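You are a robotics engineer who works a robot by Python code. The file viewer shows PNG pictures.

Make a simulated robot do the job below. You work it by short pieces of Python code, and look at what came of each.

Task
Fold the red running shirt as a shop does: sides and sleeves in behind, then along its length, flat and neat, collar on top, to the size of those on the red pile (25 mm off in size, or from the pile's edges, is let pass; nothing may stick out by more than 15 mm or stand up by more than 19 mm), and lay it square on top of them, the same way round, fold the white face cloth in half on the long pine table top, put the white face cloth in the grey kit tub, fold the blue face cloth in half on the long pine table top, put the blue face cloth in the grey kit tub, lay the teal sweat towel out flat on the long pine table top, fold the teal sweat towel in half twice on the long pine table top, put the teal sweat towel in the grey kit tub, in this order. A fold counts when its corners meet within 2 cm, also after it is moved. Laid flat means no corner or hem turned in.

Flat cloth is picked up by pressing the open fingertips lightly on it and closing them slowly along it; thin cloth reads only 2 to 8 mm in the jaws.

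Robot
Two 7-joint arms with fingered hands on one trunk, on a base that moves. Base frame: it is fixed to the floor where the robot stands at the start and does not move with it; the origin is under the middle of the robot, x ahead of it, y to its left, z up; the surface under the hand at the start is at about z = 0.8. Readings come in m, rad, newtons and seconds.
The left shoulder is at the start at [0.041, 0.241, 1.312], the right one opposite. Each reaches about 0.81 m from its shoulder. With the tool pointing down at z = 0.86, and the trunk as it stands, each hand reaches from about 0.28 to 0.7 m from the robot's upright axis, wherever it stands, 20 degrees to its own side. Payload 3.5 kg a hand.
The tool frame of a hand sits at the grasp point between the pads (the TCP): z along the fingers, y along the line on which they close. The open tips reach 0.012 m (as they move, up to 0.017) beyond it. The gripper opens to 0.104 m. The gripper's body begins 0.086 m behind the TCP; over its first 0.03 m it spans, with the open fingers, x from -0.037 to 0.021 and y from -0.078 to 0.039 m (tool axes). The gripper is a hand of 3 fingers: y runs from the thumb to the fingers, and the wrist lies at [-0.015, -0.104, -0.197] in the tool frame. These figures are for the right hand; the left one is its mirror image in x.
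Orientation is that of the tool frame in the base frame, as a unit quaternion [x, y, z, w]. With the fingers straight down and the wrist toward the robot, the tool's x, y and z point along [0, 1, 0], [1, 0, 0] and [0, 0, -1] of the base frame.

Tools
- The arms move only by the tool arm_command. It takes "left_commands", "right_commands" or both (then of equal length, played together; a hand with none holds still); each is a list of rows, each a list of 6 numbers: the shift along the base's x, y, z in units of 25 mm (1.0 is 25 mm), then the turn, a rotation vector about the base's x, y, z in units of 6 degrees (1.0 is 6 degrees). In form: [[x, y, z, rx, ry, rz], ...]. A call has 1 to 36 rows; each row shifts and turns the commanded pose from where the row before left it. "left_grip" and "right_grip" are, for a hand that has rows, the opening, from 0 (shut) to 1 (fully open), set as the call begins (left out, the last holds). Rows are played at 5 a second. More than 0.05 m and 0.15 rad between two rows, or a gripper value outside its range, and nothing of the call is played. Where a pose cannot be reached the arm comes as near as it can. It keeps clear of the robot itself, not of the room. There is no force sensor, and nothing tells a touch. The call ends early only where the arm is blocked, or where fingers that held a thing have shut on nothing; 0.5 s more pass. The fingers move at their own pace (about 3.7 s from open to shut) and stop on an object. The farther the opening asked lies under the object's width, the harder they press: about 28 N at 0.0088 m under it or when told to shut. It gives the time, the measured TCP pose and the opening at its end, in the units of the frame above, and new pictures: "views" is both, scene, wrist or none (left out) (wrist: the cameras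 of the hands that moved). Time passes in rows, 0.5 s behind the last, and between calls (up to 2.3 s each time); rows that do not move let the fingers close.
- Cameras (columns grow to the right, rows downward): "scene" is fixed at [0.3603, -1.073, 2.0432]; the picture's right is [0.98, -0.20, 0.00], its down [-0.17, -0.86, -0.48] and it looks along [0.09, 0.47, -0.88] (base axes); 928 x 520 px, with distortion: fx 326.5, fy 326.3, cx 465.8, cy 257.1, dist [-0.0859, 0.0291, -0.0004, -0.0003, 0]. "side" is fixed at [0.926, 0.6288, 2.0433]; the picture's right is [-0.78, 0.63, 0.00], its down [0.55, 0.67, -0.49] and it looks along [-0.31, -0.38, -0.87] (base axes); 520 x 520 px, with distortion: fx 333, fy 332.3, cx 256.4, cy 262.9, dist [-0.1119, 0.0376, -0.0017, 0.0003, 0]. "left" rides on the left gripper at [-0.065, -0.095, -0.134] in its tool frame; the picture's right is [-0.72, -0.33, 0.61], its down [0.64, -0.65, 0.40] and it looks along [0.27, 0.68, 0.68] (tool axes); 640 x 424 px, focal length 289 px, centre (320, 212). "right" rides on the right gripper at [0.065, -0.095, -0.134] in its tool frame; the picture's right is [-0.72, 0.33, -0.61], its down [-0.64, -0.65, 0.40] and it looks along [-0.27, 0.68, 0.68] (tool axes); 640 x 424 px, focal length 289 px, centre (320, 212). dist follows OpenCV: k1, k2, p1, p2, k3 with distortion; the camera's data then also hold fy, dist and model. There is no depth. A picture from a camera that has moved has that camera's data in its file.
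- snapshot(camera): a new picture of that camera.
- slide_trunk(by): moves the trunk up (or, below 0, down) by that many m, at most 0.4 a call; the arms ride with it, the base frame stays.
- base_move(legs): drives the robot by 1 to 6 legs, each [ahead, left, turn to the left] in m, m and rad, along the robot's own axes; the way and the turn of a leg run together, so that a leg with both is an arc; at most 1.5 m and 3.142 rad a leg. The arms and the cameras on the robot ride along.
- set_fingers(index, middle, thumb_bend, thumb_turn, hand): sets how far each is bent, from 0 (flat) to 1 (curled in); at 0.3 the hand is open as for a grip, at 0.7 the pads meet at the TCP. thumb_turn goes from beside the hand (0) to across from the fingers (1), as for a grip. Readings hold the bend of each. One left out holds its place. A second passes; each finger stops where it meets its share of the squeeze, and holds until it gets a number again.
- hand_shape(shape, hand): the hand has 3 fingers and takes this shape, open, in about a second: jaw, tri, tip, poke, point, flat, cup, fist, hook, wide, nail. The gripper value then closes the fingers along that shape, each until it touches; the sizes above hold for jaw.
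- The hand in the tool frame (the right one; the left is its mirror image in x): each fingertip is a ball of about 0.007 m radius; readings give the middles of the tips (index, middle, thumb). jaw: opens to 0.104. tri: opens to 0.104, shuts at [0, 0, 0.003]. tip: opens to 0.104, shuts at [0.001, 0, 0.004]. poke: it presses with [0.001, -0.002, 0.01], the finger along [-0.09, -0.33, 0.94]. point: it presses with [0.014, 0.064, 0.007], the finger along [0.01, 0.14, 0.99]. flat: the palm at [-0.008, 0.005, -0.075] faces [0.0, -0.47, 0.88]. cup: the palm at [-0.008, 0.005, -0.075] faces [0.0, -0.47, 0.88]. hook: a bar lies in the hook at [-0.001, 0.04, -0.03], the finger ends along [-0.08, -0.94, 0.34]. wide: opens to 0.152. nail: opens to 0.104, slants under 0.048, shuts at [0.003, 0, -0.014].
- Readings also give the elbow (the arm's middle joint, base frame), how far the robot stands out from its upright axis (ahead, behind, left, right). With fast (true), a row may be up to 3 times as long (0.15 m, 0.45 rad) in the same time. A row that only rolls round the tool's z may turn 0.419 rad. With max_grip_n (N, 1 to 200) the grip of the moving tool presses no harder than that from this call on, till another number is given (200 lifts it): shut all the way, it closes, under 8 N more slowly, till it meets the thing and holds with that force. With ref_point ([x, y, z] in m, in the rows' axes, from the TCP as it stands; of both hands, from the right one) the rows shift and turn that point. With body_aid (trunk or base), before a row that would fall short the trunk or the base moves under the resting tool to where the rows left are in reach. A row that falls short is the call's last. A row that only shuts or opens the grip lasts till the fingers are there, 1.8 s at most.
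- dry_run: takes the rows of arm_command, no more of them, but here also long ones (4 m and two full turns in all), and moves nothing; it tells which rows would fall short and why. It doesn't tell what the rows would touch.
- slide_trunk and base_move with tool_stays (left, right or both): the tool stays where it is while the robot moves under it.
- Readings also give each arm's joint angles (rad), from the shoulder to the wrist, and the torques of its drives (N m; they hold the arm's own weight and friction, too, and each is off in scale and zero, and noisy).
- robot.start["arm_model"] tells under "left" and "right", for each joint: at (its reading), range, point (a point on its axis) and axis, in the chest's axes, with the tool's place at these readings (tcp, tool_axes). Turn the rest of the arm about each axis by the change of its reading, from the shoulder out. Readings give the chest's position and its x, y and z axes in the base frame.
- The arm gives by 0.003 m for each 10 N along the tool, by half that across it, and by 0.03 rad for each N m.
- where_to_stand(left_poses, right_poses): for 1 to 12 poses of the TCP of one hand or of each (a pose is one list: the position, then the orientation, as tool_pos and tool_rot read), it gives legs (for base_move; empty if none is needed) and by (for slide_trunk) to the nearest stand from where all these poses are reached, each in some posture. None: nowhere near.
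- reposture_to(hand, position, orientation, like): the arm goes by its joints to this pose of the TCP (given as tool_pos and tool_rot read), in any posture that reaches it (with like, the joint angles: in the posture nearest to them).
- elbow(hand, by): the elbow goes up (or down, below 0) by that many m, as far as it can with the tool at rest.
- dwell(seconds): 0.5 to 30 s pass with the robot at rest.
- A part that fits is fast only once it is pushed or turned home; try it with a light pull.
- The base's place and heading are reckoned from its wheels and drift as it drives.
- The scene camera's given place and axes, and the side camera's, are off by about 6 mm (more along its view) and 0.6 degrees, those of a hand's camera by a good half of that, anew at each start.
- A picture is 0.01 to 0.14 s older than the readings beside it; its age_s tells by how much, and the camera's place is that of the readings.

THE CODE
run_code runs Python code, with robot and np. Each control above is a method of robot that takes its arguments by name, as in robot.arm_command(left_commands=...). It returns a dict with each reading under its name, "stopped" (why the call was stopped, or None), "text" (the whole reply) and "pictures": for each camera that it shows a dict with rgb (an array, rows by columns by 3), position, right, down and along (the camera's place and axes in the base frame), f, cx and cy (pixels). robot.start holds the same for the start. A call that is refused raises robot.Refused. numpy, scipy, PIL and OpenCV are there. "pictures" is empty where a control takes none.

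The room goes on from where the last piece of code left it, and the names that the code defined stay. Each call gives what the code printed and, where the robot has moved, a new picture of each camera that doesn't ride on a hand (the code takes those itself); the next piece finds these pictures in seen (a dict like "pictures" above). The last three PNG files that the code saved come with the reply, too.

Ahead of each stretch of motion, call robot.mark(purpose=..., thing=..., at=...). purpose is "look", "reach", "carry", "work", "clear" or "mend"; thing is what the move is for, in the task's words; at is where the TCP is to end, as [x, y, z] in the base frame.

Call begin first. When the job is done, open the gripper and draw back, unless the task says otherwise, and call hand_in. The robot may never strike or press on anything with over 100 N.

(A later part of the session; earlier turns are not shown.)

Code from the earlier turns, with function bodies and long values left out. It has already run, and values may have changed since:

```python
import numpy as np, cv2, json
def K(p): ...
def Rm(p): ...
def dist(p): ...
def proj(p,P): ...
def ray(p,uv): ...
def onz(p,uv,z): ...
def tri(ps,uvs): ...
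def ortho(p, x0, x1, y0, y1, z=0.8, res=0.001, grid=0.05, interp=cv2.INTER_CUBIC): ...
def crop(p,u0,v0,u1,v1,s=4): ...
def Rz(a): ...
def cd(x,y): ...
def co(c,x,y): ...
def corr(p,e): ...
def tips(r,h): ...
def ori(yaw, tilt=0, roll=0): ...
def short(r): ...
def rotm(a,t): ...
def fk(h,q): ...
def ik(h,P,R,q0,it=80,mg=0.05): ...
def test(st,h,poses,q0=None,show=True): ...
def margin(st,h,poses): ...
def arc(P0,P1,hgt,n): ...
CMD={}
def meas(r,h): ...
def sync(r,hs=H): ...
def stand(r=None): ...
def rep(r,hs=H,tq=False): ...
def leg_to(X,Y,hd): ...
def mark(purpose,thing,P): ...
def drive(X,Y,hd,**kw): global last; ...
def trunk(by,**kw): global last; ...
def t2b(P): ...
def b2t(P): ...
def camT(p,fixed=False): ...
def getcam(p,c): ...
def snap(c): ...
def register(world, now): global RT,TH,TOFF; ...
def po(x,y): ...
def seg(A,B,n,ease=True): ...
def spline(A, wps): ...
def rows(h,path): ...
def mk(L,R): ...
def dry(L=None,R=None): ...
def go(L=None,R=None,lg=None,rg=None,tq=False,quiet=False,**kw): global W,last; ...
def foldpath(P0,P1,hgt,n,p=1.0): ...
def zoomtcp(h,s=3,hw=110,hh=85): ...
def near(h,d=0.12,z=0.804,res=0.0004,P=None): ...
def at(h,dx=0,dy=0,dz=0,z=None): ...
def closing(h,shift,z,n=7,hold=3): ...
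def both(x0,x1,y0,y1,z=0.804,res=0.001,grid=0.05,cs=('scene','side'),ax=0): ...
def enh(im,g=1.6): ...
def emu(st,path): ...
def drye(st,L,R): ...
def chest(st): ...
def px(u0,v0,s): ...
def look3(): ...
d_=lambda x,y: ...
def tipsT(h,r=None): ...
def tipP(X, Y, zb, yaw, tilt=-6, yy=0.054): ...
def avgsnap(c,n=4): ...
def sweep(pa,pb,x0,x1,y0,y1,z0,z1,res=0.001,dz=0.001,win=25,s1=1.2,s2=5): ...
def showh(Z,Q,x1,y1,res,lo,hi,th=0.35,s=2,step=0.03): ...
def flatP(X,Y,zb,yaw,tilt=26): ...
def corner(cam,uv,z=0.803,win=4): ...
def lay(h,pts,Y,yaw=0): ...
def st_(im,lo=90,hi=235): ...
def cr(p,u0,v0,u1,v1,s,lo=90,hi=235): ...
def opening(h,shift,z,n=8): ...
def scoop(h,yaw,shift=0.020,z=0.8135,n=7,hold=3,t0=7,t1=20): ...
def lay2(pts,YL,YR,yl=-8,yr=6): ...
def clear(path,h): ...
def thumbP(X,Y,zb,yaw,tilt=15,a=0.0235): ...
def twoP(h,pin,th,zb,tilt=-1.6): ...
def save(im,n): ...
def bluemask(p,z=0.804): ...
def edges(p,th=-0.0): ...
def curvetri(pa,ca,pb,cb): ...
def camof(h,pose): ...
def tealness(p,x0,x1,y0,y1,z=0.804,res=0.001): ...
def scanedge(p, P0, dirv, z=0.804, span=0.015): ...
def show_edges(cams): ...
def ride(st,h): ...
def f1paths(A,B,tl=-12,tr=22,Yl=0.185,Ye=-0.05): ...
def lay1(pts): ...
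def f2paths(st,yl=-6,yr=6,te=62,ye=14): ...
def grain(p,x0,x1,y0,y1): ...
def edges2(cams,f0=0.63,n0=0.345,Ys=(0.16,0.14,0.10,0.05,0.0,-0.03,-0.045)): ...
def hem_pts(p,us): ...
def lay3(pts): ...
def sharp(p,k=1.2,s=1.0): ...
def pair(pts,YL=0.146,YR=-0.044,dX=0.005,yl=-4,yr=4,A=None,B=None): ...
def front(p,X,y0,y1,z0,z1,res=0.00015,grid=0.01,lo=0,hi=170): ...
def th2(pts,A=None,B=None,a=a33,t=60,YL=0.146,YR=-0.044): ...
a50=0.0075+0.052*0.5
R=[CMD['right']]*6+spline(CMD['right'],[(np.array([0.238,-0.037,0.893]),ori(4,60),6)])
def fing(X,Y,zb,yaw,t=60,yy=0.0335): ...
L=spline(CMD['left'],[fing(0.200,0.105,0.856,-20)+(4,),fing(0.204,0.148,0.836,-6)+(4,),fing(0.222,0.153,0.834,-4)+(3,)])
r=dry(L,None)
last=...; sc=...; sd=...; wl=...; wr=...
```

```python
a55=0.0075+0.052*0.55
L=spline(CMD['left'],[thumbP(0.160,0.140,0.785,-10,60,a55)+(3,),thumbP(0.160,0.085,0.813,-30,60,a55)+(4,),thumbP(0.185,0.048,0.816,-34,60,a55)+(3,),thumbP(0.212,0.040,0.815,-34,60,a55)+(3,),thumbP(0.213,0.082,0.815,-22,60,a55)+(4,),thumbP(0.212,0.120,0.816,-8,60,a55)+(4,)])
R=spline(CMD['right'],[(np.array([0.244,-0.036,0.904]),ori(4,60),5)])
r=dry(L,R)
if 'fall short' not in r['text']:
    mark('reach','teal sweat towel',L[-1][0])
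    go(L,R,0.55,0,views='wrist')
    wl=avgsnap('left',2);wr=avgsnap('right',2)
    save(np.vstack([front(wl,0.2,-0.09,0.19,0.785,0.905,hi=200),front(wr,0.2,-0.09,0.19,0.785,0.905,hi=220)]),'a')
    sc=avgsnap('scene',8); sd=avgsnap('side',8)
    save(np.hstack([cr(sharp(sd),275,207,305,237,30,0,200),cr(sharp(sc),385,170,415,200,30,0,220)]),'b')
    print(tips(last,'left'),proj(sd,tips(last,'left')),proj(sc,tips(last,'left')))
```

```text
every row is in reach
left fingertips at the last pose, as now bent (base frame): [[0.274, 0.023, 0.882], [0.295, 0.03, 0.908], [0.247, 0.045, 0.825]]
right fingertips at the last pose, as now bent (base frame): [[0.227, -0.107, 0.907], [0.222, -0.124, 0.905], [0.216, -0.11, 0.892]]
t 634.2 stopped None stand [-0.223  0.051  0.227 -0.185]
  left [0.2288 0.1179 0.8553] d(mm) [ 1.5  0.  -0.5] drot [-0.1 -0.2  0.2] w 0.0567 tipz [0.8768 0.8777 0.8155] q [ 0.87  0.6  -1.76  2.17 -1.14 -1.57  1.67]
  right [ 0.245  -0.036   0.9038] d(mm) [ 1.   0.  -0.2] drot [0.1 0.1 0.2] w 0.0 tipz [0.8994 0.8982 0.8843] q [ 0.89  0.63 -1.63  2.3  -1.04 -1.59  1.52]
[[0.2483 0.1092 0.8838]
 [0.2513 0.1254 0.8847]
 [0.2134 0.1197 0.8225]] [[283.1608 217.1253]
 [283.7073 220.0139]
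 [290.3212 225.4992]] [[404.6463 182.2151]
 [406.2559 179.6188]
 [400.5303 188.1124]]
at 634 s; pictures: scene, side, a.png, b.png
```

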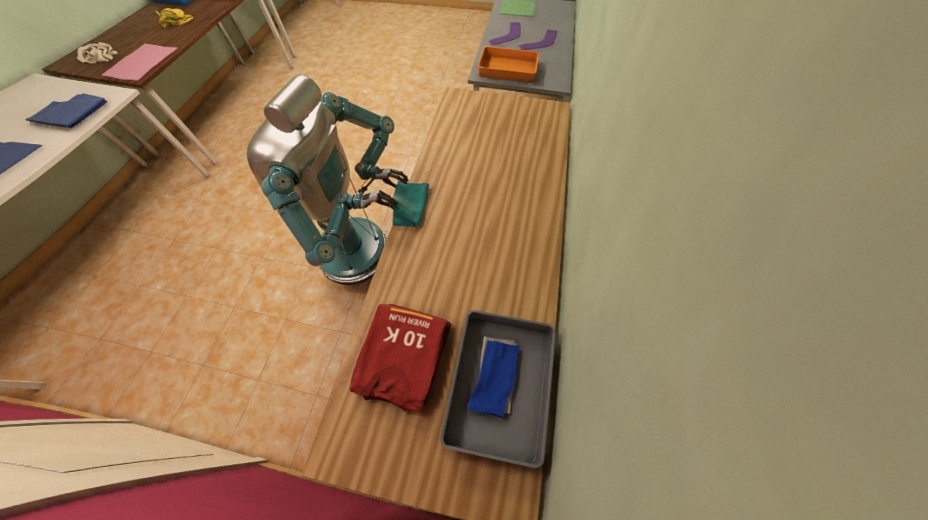

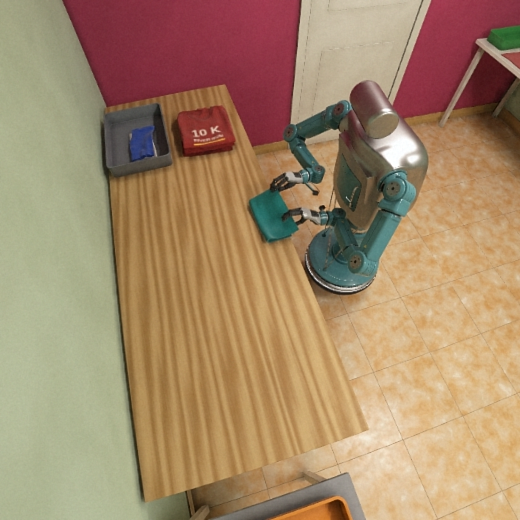

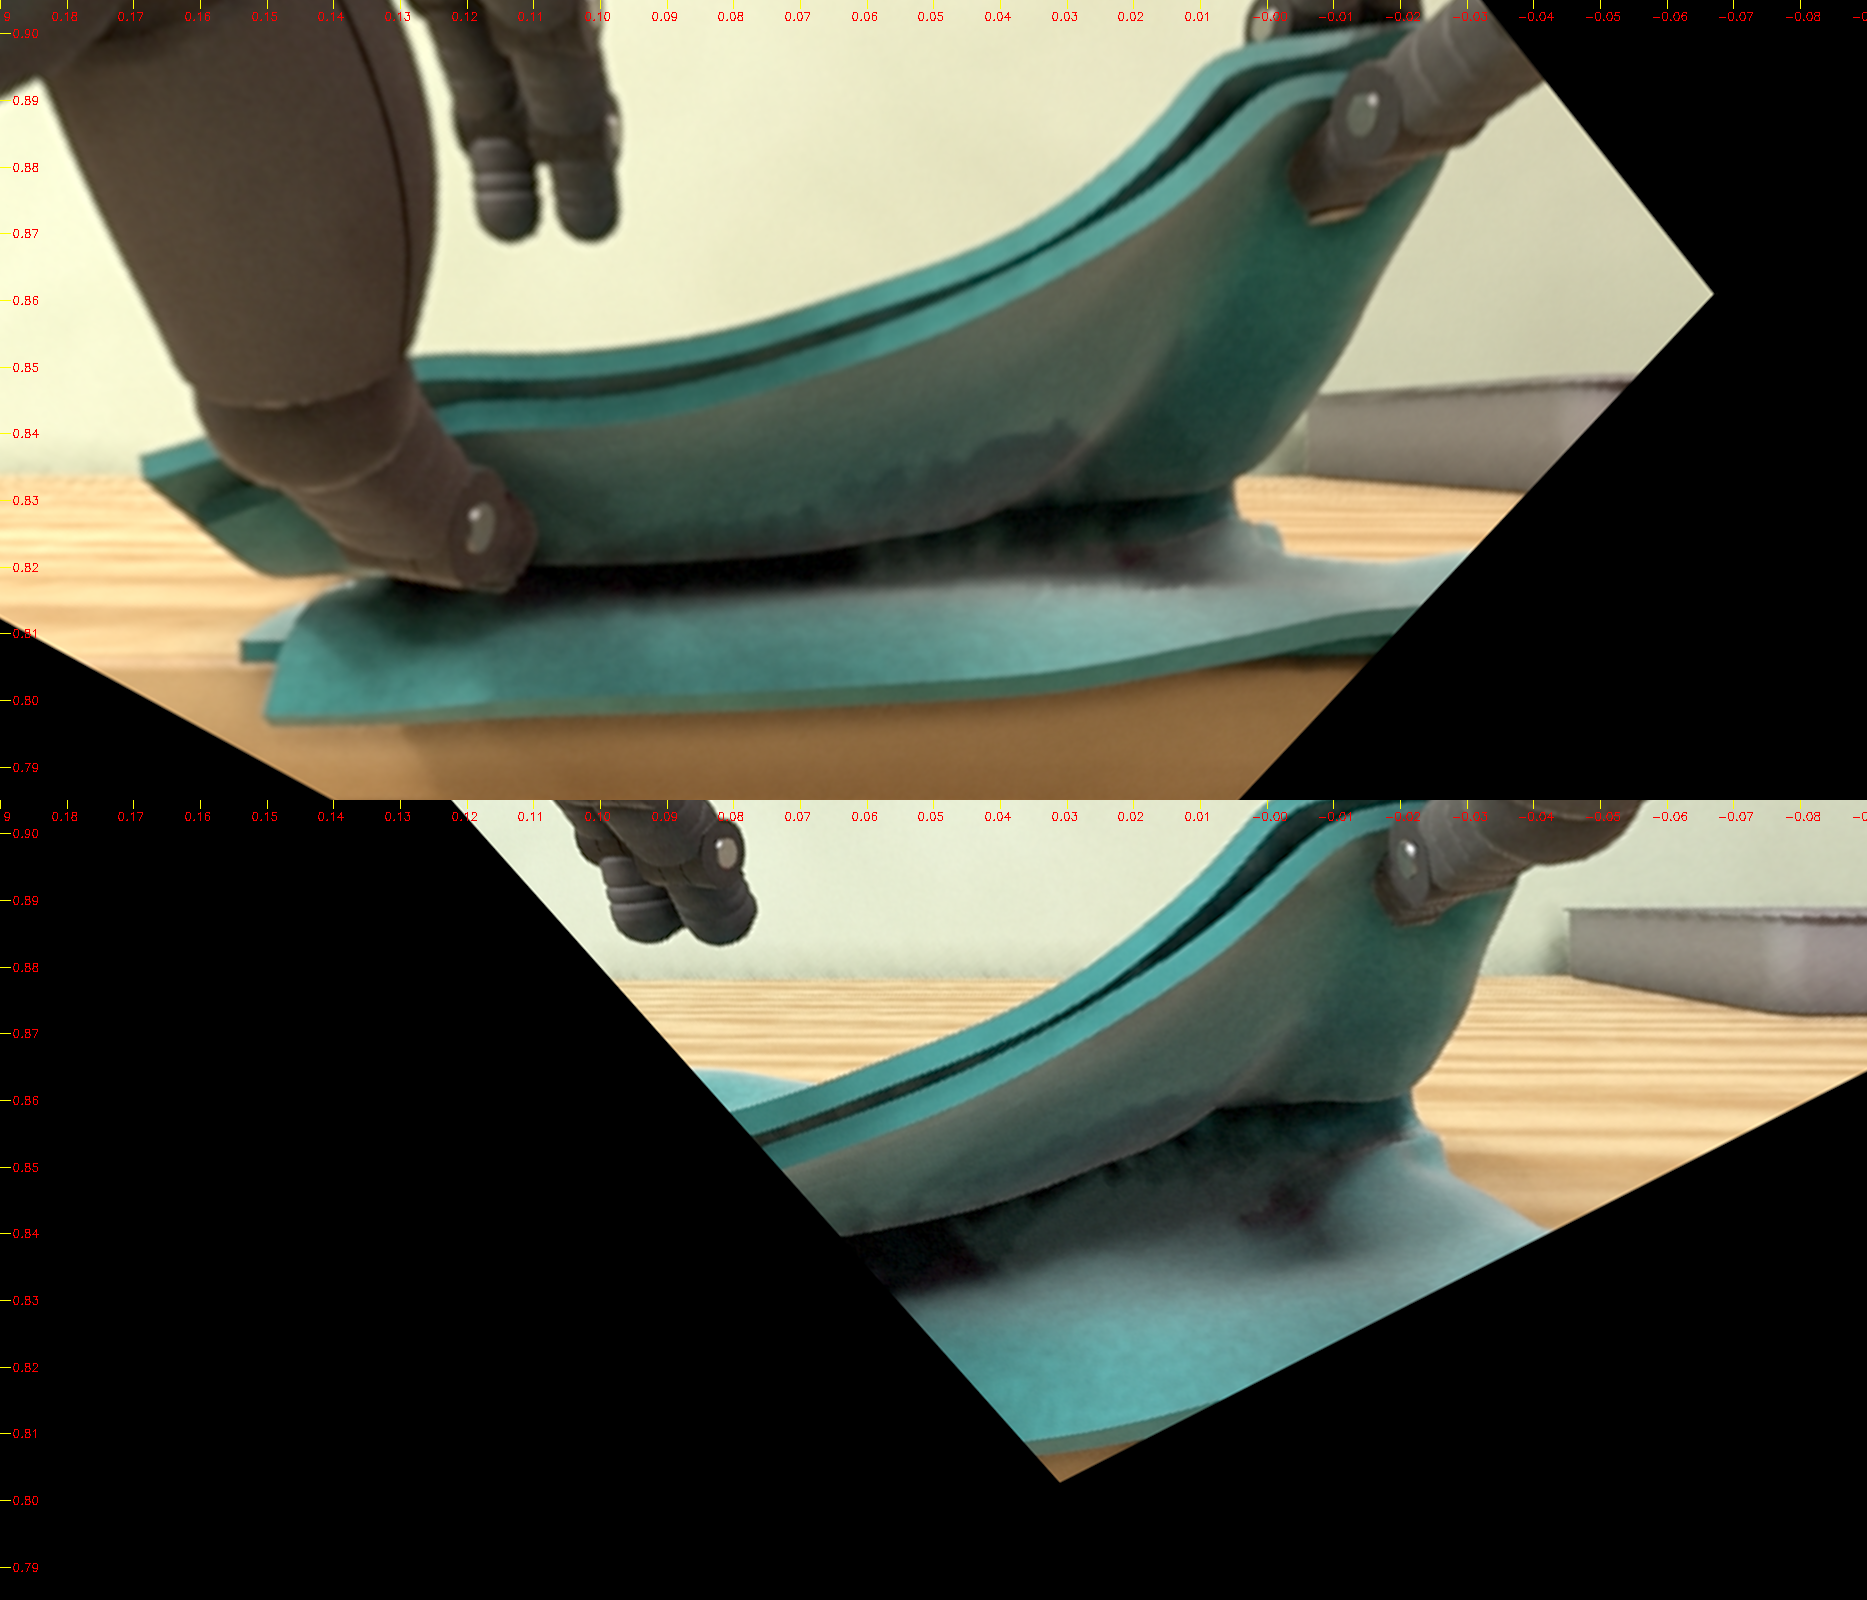

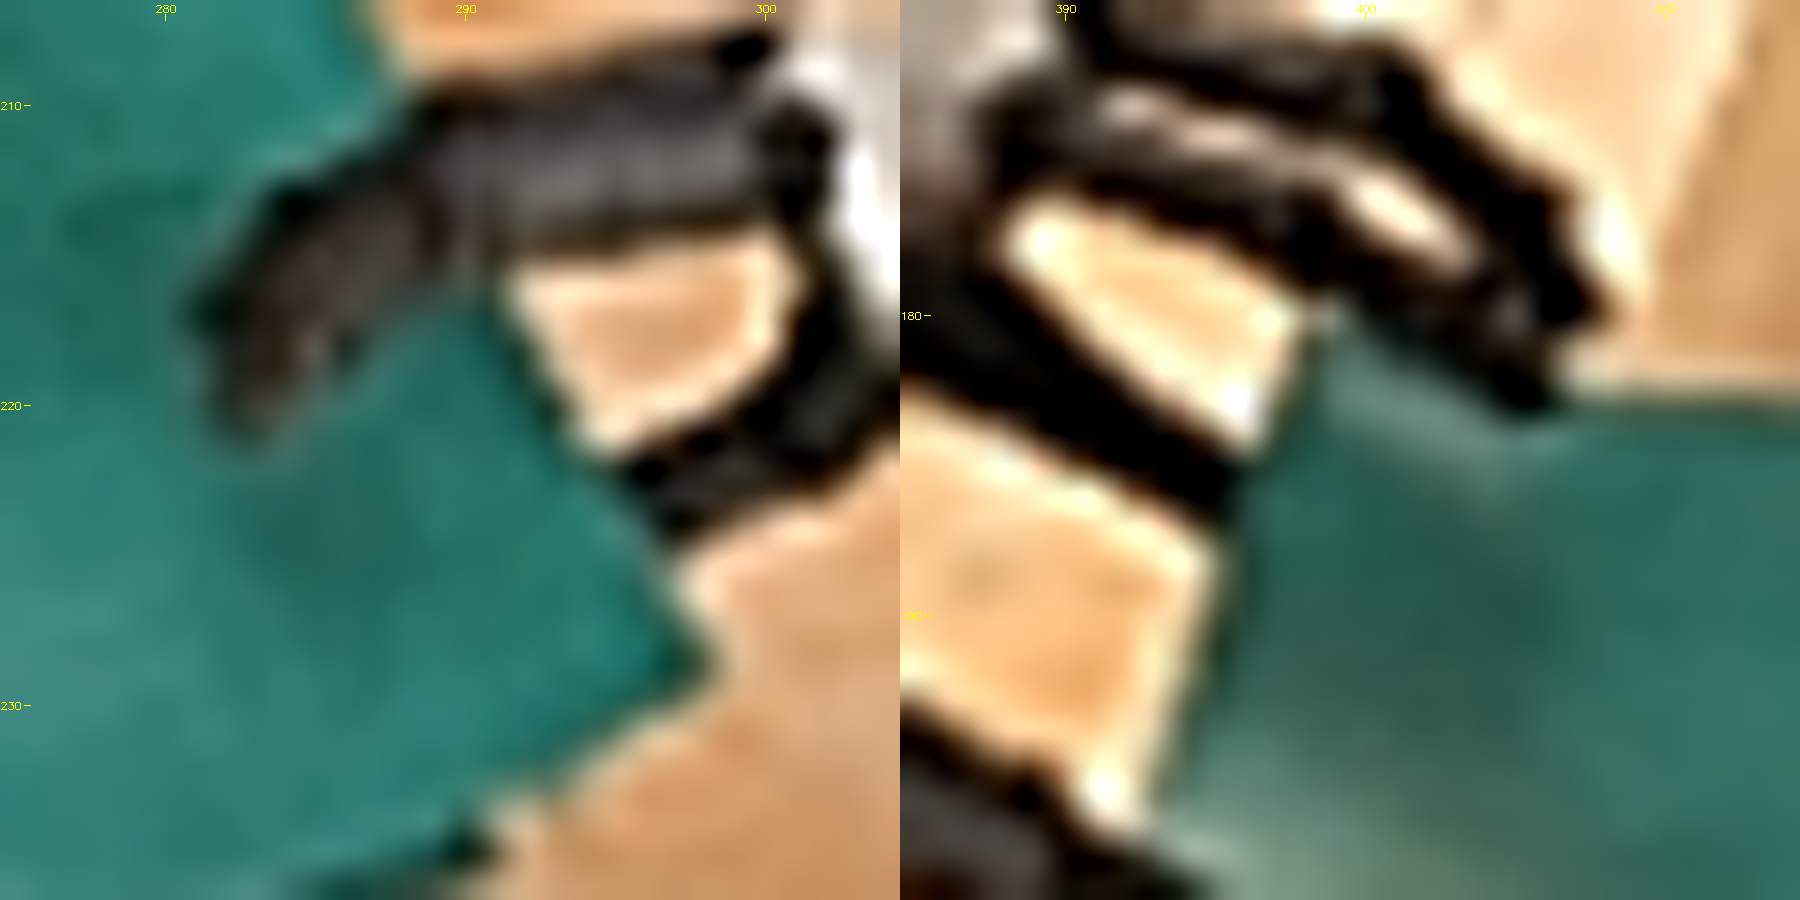

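```python
L=[]
for i in range(1,14):
    u=min(1,i/10.0);a=a55+(0.009-a55)*u;v=min(1,i/6.0)
    L.append(thumbP(0.2125,0.120+0.008*min(1,i/4),0.816+0.006*u,-8,60+13*v,a))
r=dry(L,None)
if 'fall short' not in r['text']:
    mark('reach','teal sweat towel',L[-1][0])
    go(L,None,0,None,views='wrist')
    wl=avgsnap('left',2);wr=avgsnap('right',2)
    save(np.vstack([front(wl,0.2,-0.09,0.19,0.785,0.905,hi=200),front(wr,0.2,-0.09,0.19,0.785,0.905,hi=220)]),'a')
    sc=avgsnap('scene',8); sd=avgsnap('side',8)
    save(np.hstack([cr(sharp(sd),275,207,305,237,30,0,200),cr(wl,270,215,370,315,9,0,150)]),'b')
    print(tips(last,'left'),last['left_fingertips'])
```

```text
every row is in reach
left fingertips at the last pose, as now bent (base frame): [[0.259, 0.041, 0.871], [0.267, 0.055, 0.872], [0.243, 0.057, 0.802]]
t 637.2 stopped None stand [-0.223  0.051  0.227 -0.186]
  left [0.2136 0.1275 0.8382] d(mm) [ 1.3 -0.5 -0.3] drot [ 0.1 -0.  -0. ] w 0.0 tipz [0.8333 0.8321 0.8171] q [ 0.81  0.58 -1.85  1.96 -1.45 -1.64  1.85]
[[0.2167 0.1205 0.8403]
 [0.2198 0.1384 0.8391]
 [0.2124 0.1272 0.8241]] [[-0.0065, 0.0032, 0.0033], [0.0117, 0.0022, 0.0042], [-0.0005, -0.0138, 0.0031]]
at 637 s; pictures: scene, side, a.png, b.png
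```

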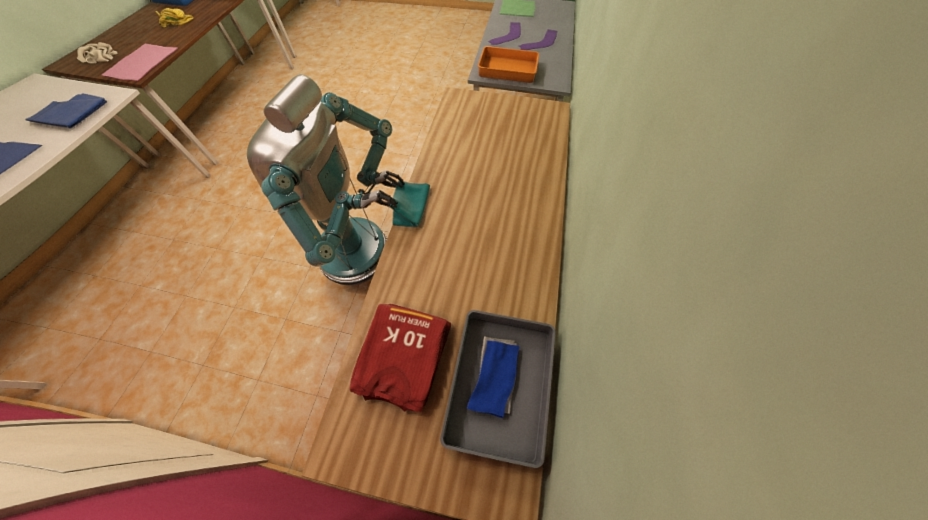

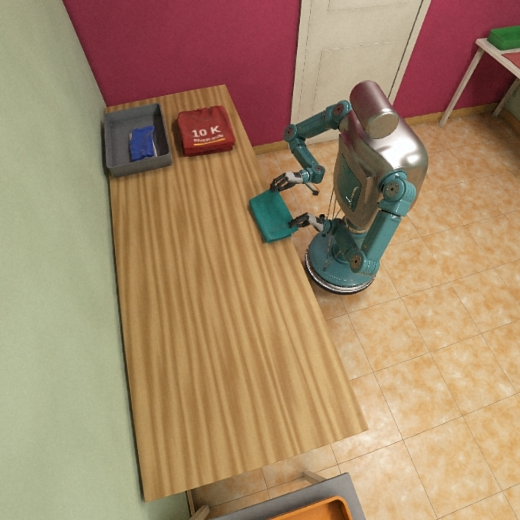

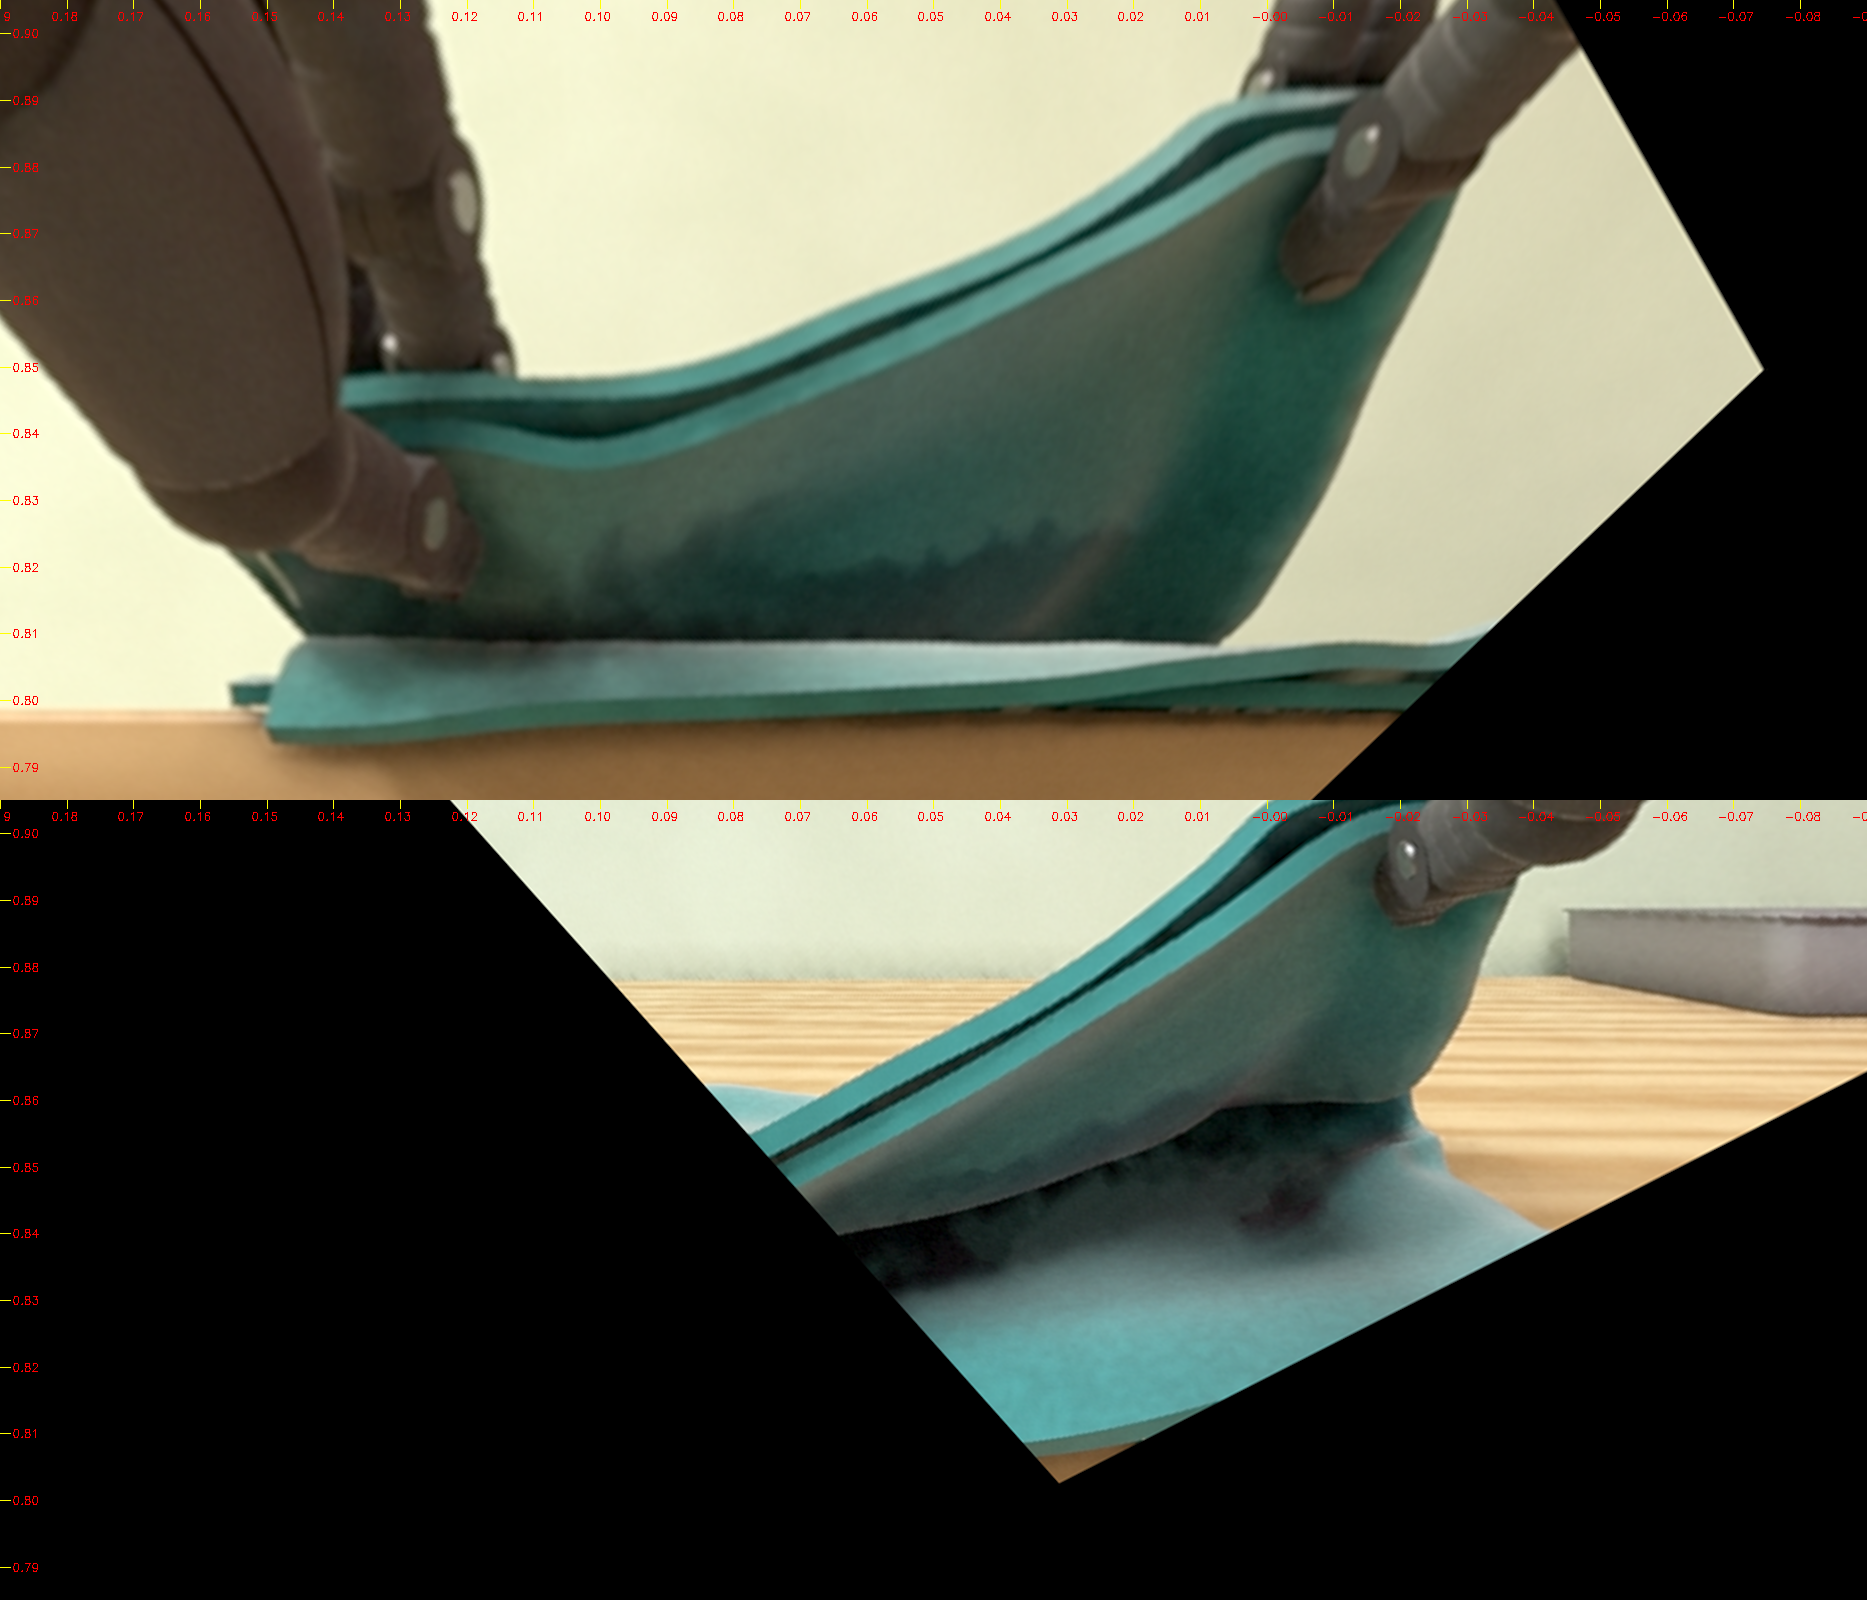

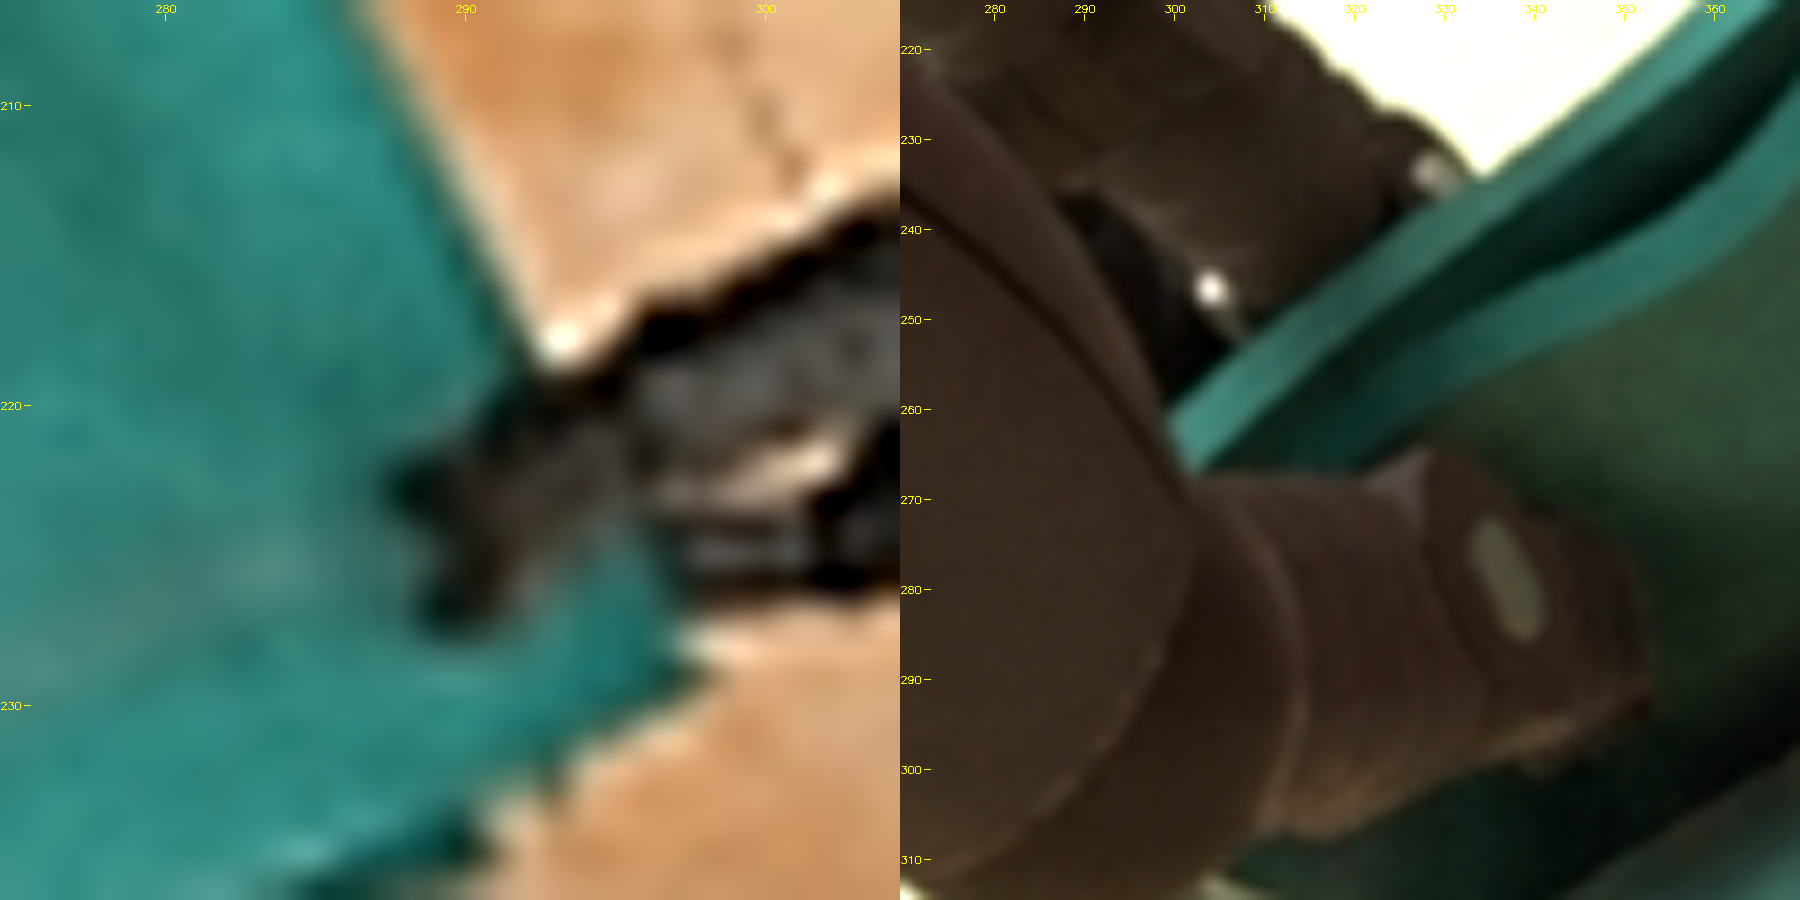

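```python
def hem2(pts,YL=0.136,YR=-0.044,rl=-12,rr=4,A=None,B=None,dl=0.004):
    # dl: the left grip is that much deeper in the cloth
    L=spline(A or CMD['left'],[(np.array([X+dl*np.sin(np.radians(t)),YL,z-dl*np.cos(np.radians(t))]),ori(0,t,rl),n) for X,z,t,n in pts])
    R=spline(B or CMD['right'],[(np.array([X,YR,z]),ori(0,t,rr),n) for X,z,t,n in pts])
    return L,R
L,R=hem2([(0.275,0.918,50,5),(0.325,0.98,28,4),(0.318,1.06,13,4),(0.27,1.115,8,4)])
print([round(float(np.linalg.norm(a[0]-b[0])),3) for a,b in zip(L,R)])
r=dry(L,R);print(margin(stand(),'left',L),margin(stand(),'right',R))
if 'fall short' not in r['text']:
    mark('work','teal sweat towel',L[-1][0])
    go(L,R,views='wrist')
    wl=avgsnap('left',2);wr=avgsnap('right',2)
    save(np.hstack([wl['rgb'],wr['rgb']]),'a')
    sc=avgsnap('scene',8); sd=avgsnap('side',8)
    save(np.hstack([cr(sharp(sc),365,115,455,235,8,0,200),cr(sharp(sd),240,140,330,260,8,0,200)]),'b')
    print(last['left_fingertips'],last['right_fingertips'])
```

```text
[0.179, 0.178, 0.178, 0.179, 0.18, 0.18, 0.18, 0.18, 0.18, 0.18, 0.18, 0.18, 0.18, 0.18, 0.18, 0.18, 0.18]
every row is in reach
left fingertips at the last pose, as now bent (base frame): [[0.307, 0.03, 1.109], [0.314, 0.049, 1.105], [0.295, 0.043, 1.106]]
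right fingertips at the last pose, as now bent (base frame): [[0.248, -0.125, 1.111], [0.241, -0.14, 1.109], [0.229, -0.124, 1.11]]
0.028963886104514447 0.02592614556769135
t 641.2 stopped None stand [-0.223  0.051  0.227 -0.186]
  left [0.2714 0.1352 1.1112] d(mm) [ 0.8 -0.8  0.2] drot [-0.1 -0.2  0. ] w 0.0 tipz [1.1015 1.0977 1.0978] q [ 1.82  0.59 -1.02  2.13  1.12 -1.77  1.41]
  right [ 0.2706 -0.0443  1.1153] d(mm) [ 0.6 -0.3  0.3] drot [-0.1  0.2  0. ] w 0.0 tipz [1.1055 1.1021 1.1015] q [ 1.85  0.51 -1.01  2.09  1.1  -1.93  1.35]
[[-0.0051, 0.0009, 0.004], [0.0138, 0.0015, 0.004], [0.0004, -0.0147, 0.0044]] [[0.0062, 0.0039, 0.0038], [-0.0128, 0.0038, 0.0059], [0.0001, -0.0138, 0.005]]
at 645 s; pictures: scene, side, a.png, b.png
```

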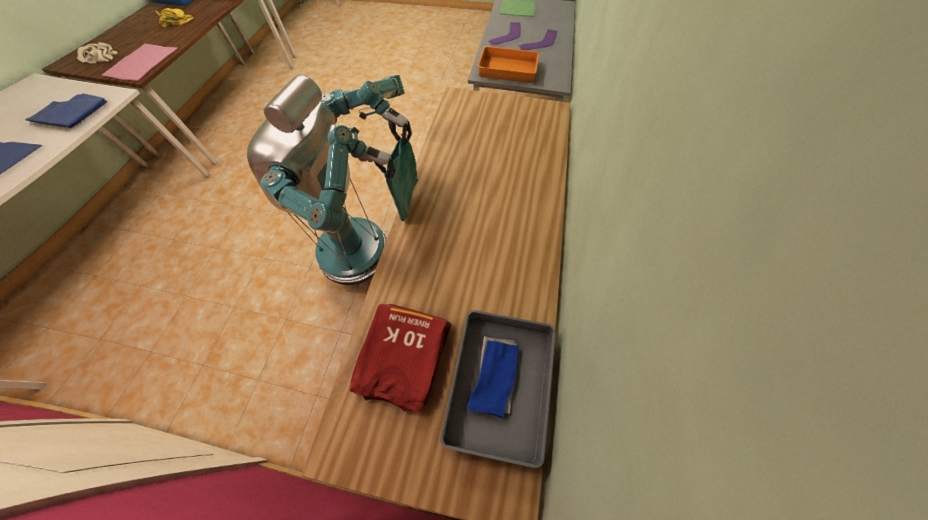

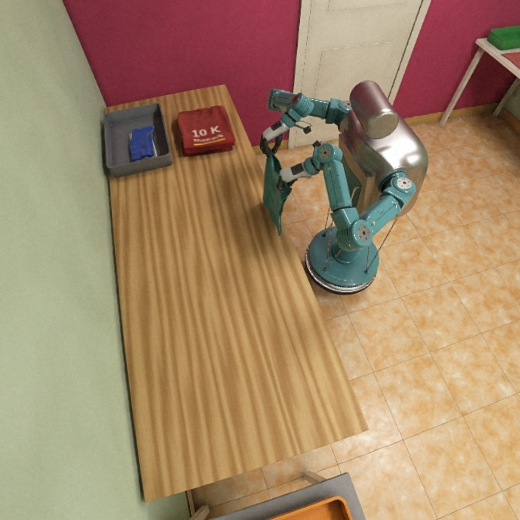

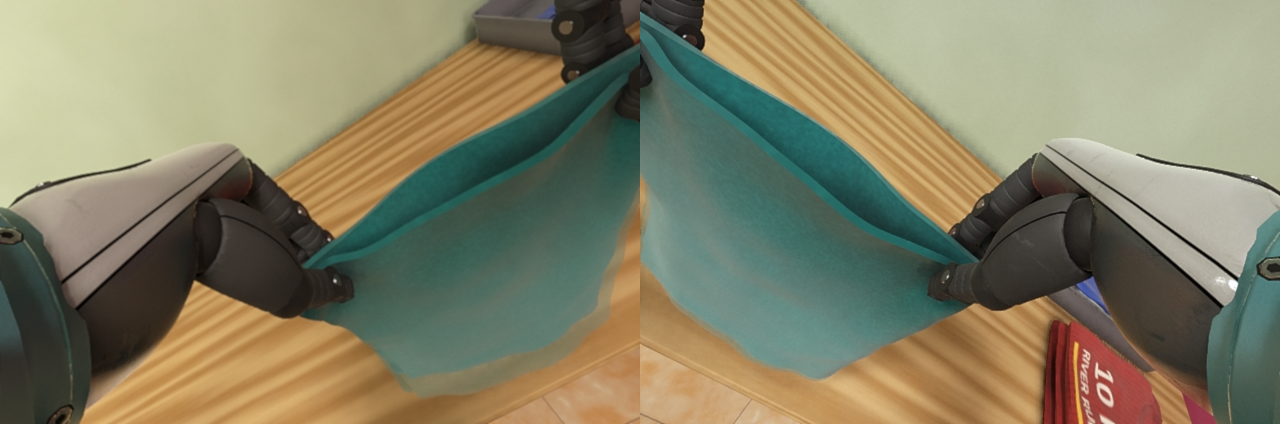

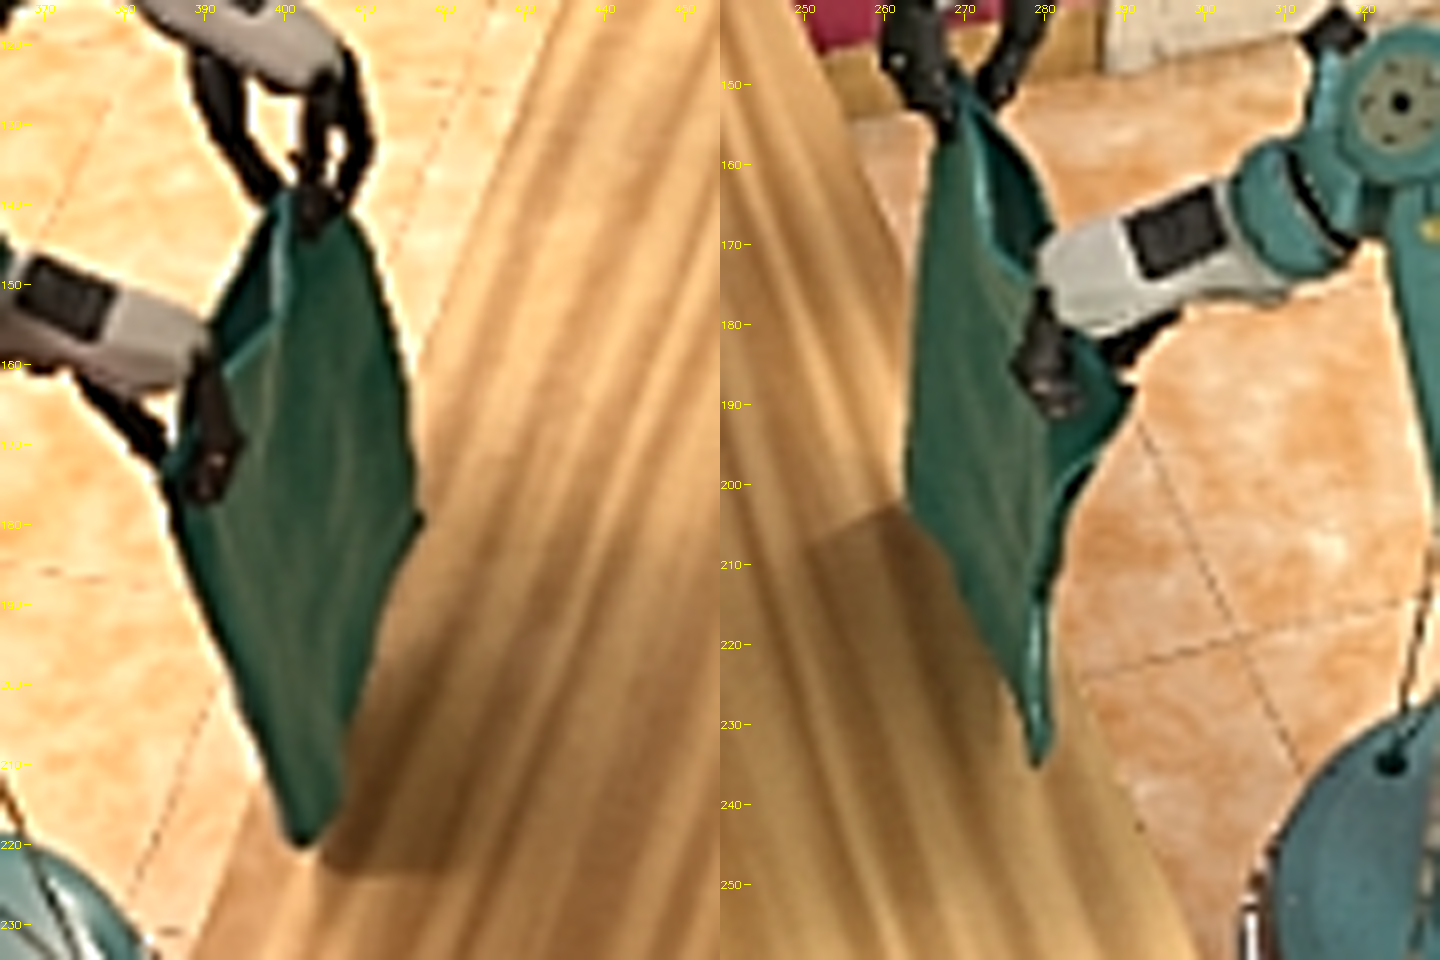

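```python
wl=avgsnap('left',3);wr=avgsnap('right',3);sc=avgsnap('scene',10); sd=avgsnap('side',10)
save(np.hstack([cr(wl,340,300,480,420,7,0,200),cr(wr,90,300,230,420,7,0,200)[:, :900]]),'a')
save(np.hstack([cr(sharp(sd),265,215,295,245,30,0,200),cr(sharp(sc),402,165,432,195,30,0,220)]),'b')
save(np.hstack([wl['rgb'],wr['rgb']]),'c')
print('left',tri([sd,sc],[(279,235.6),(417.5,179.5)]),'right',tri([sd,sc],[(262.5,201),(402.5,220.7)]))
```

```text
left (array([0.2867, 0.1715, 0.8435]), [0.0009, 0.0009]) right (array([ 0.2843, -0.0612,  0.8158]), [0.0058, 0.0058])
at 645 s; pictures: a.png, b.png, c.png
```

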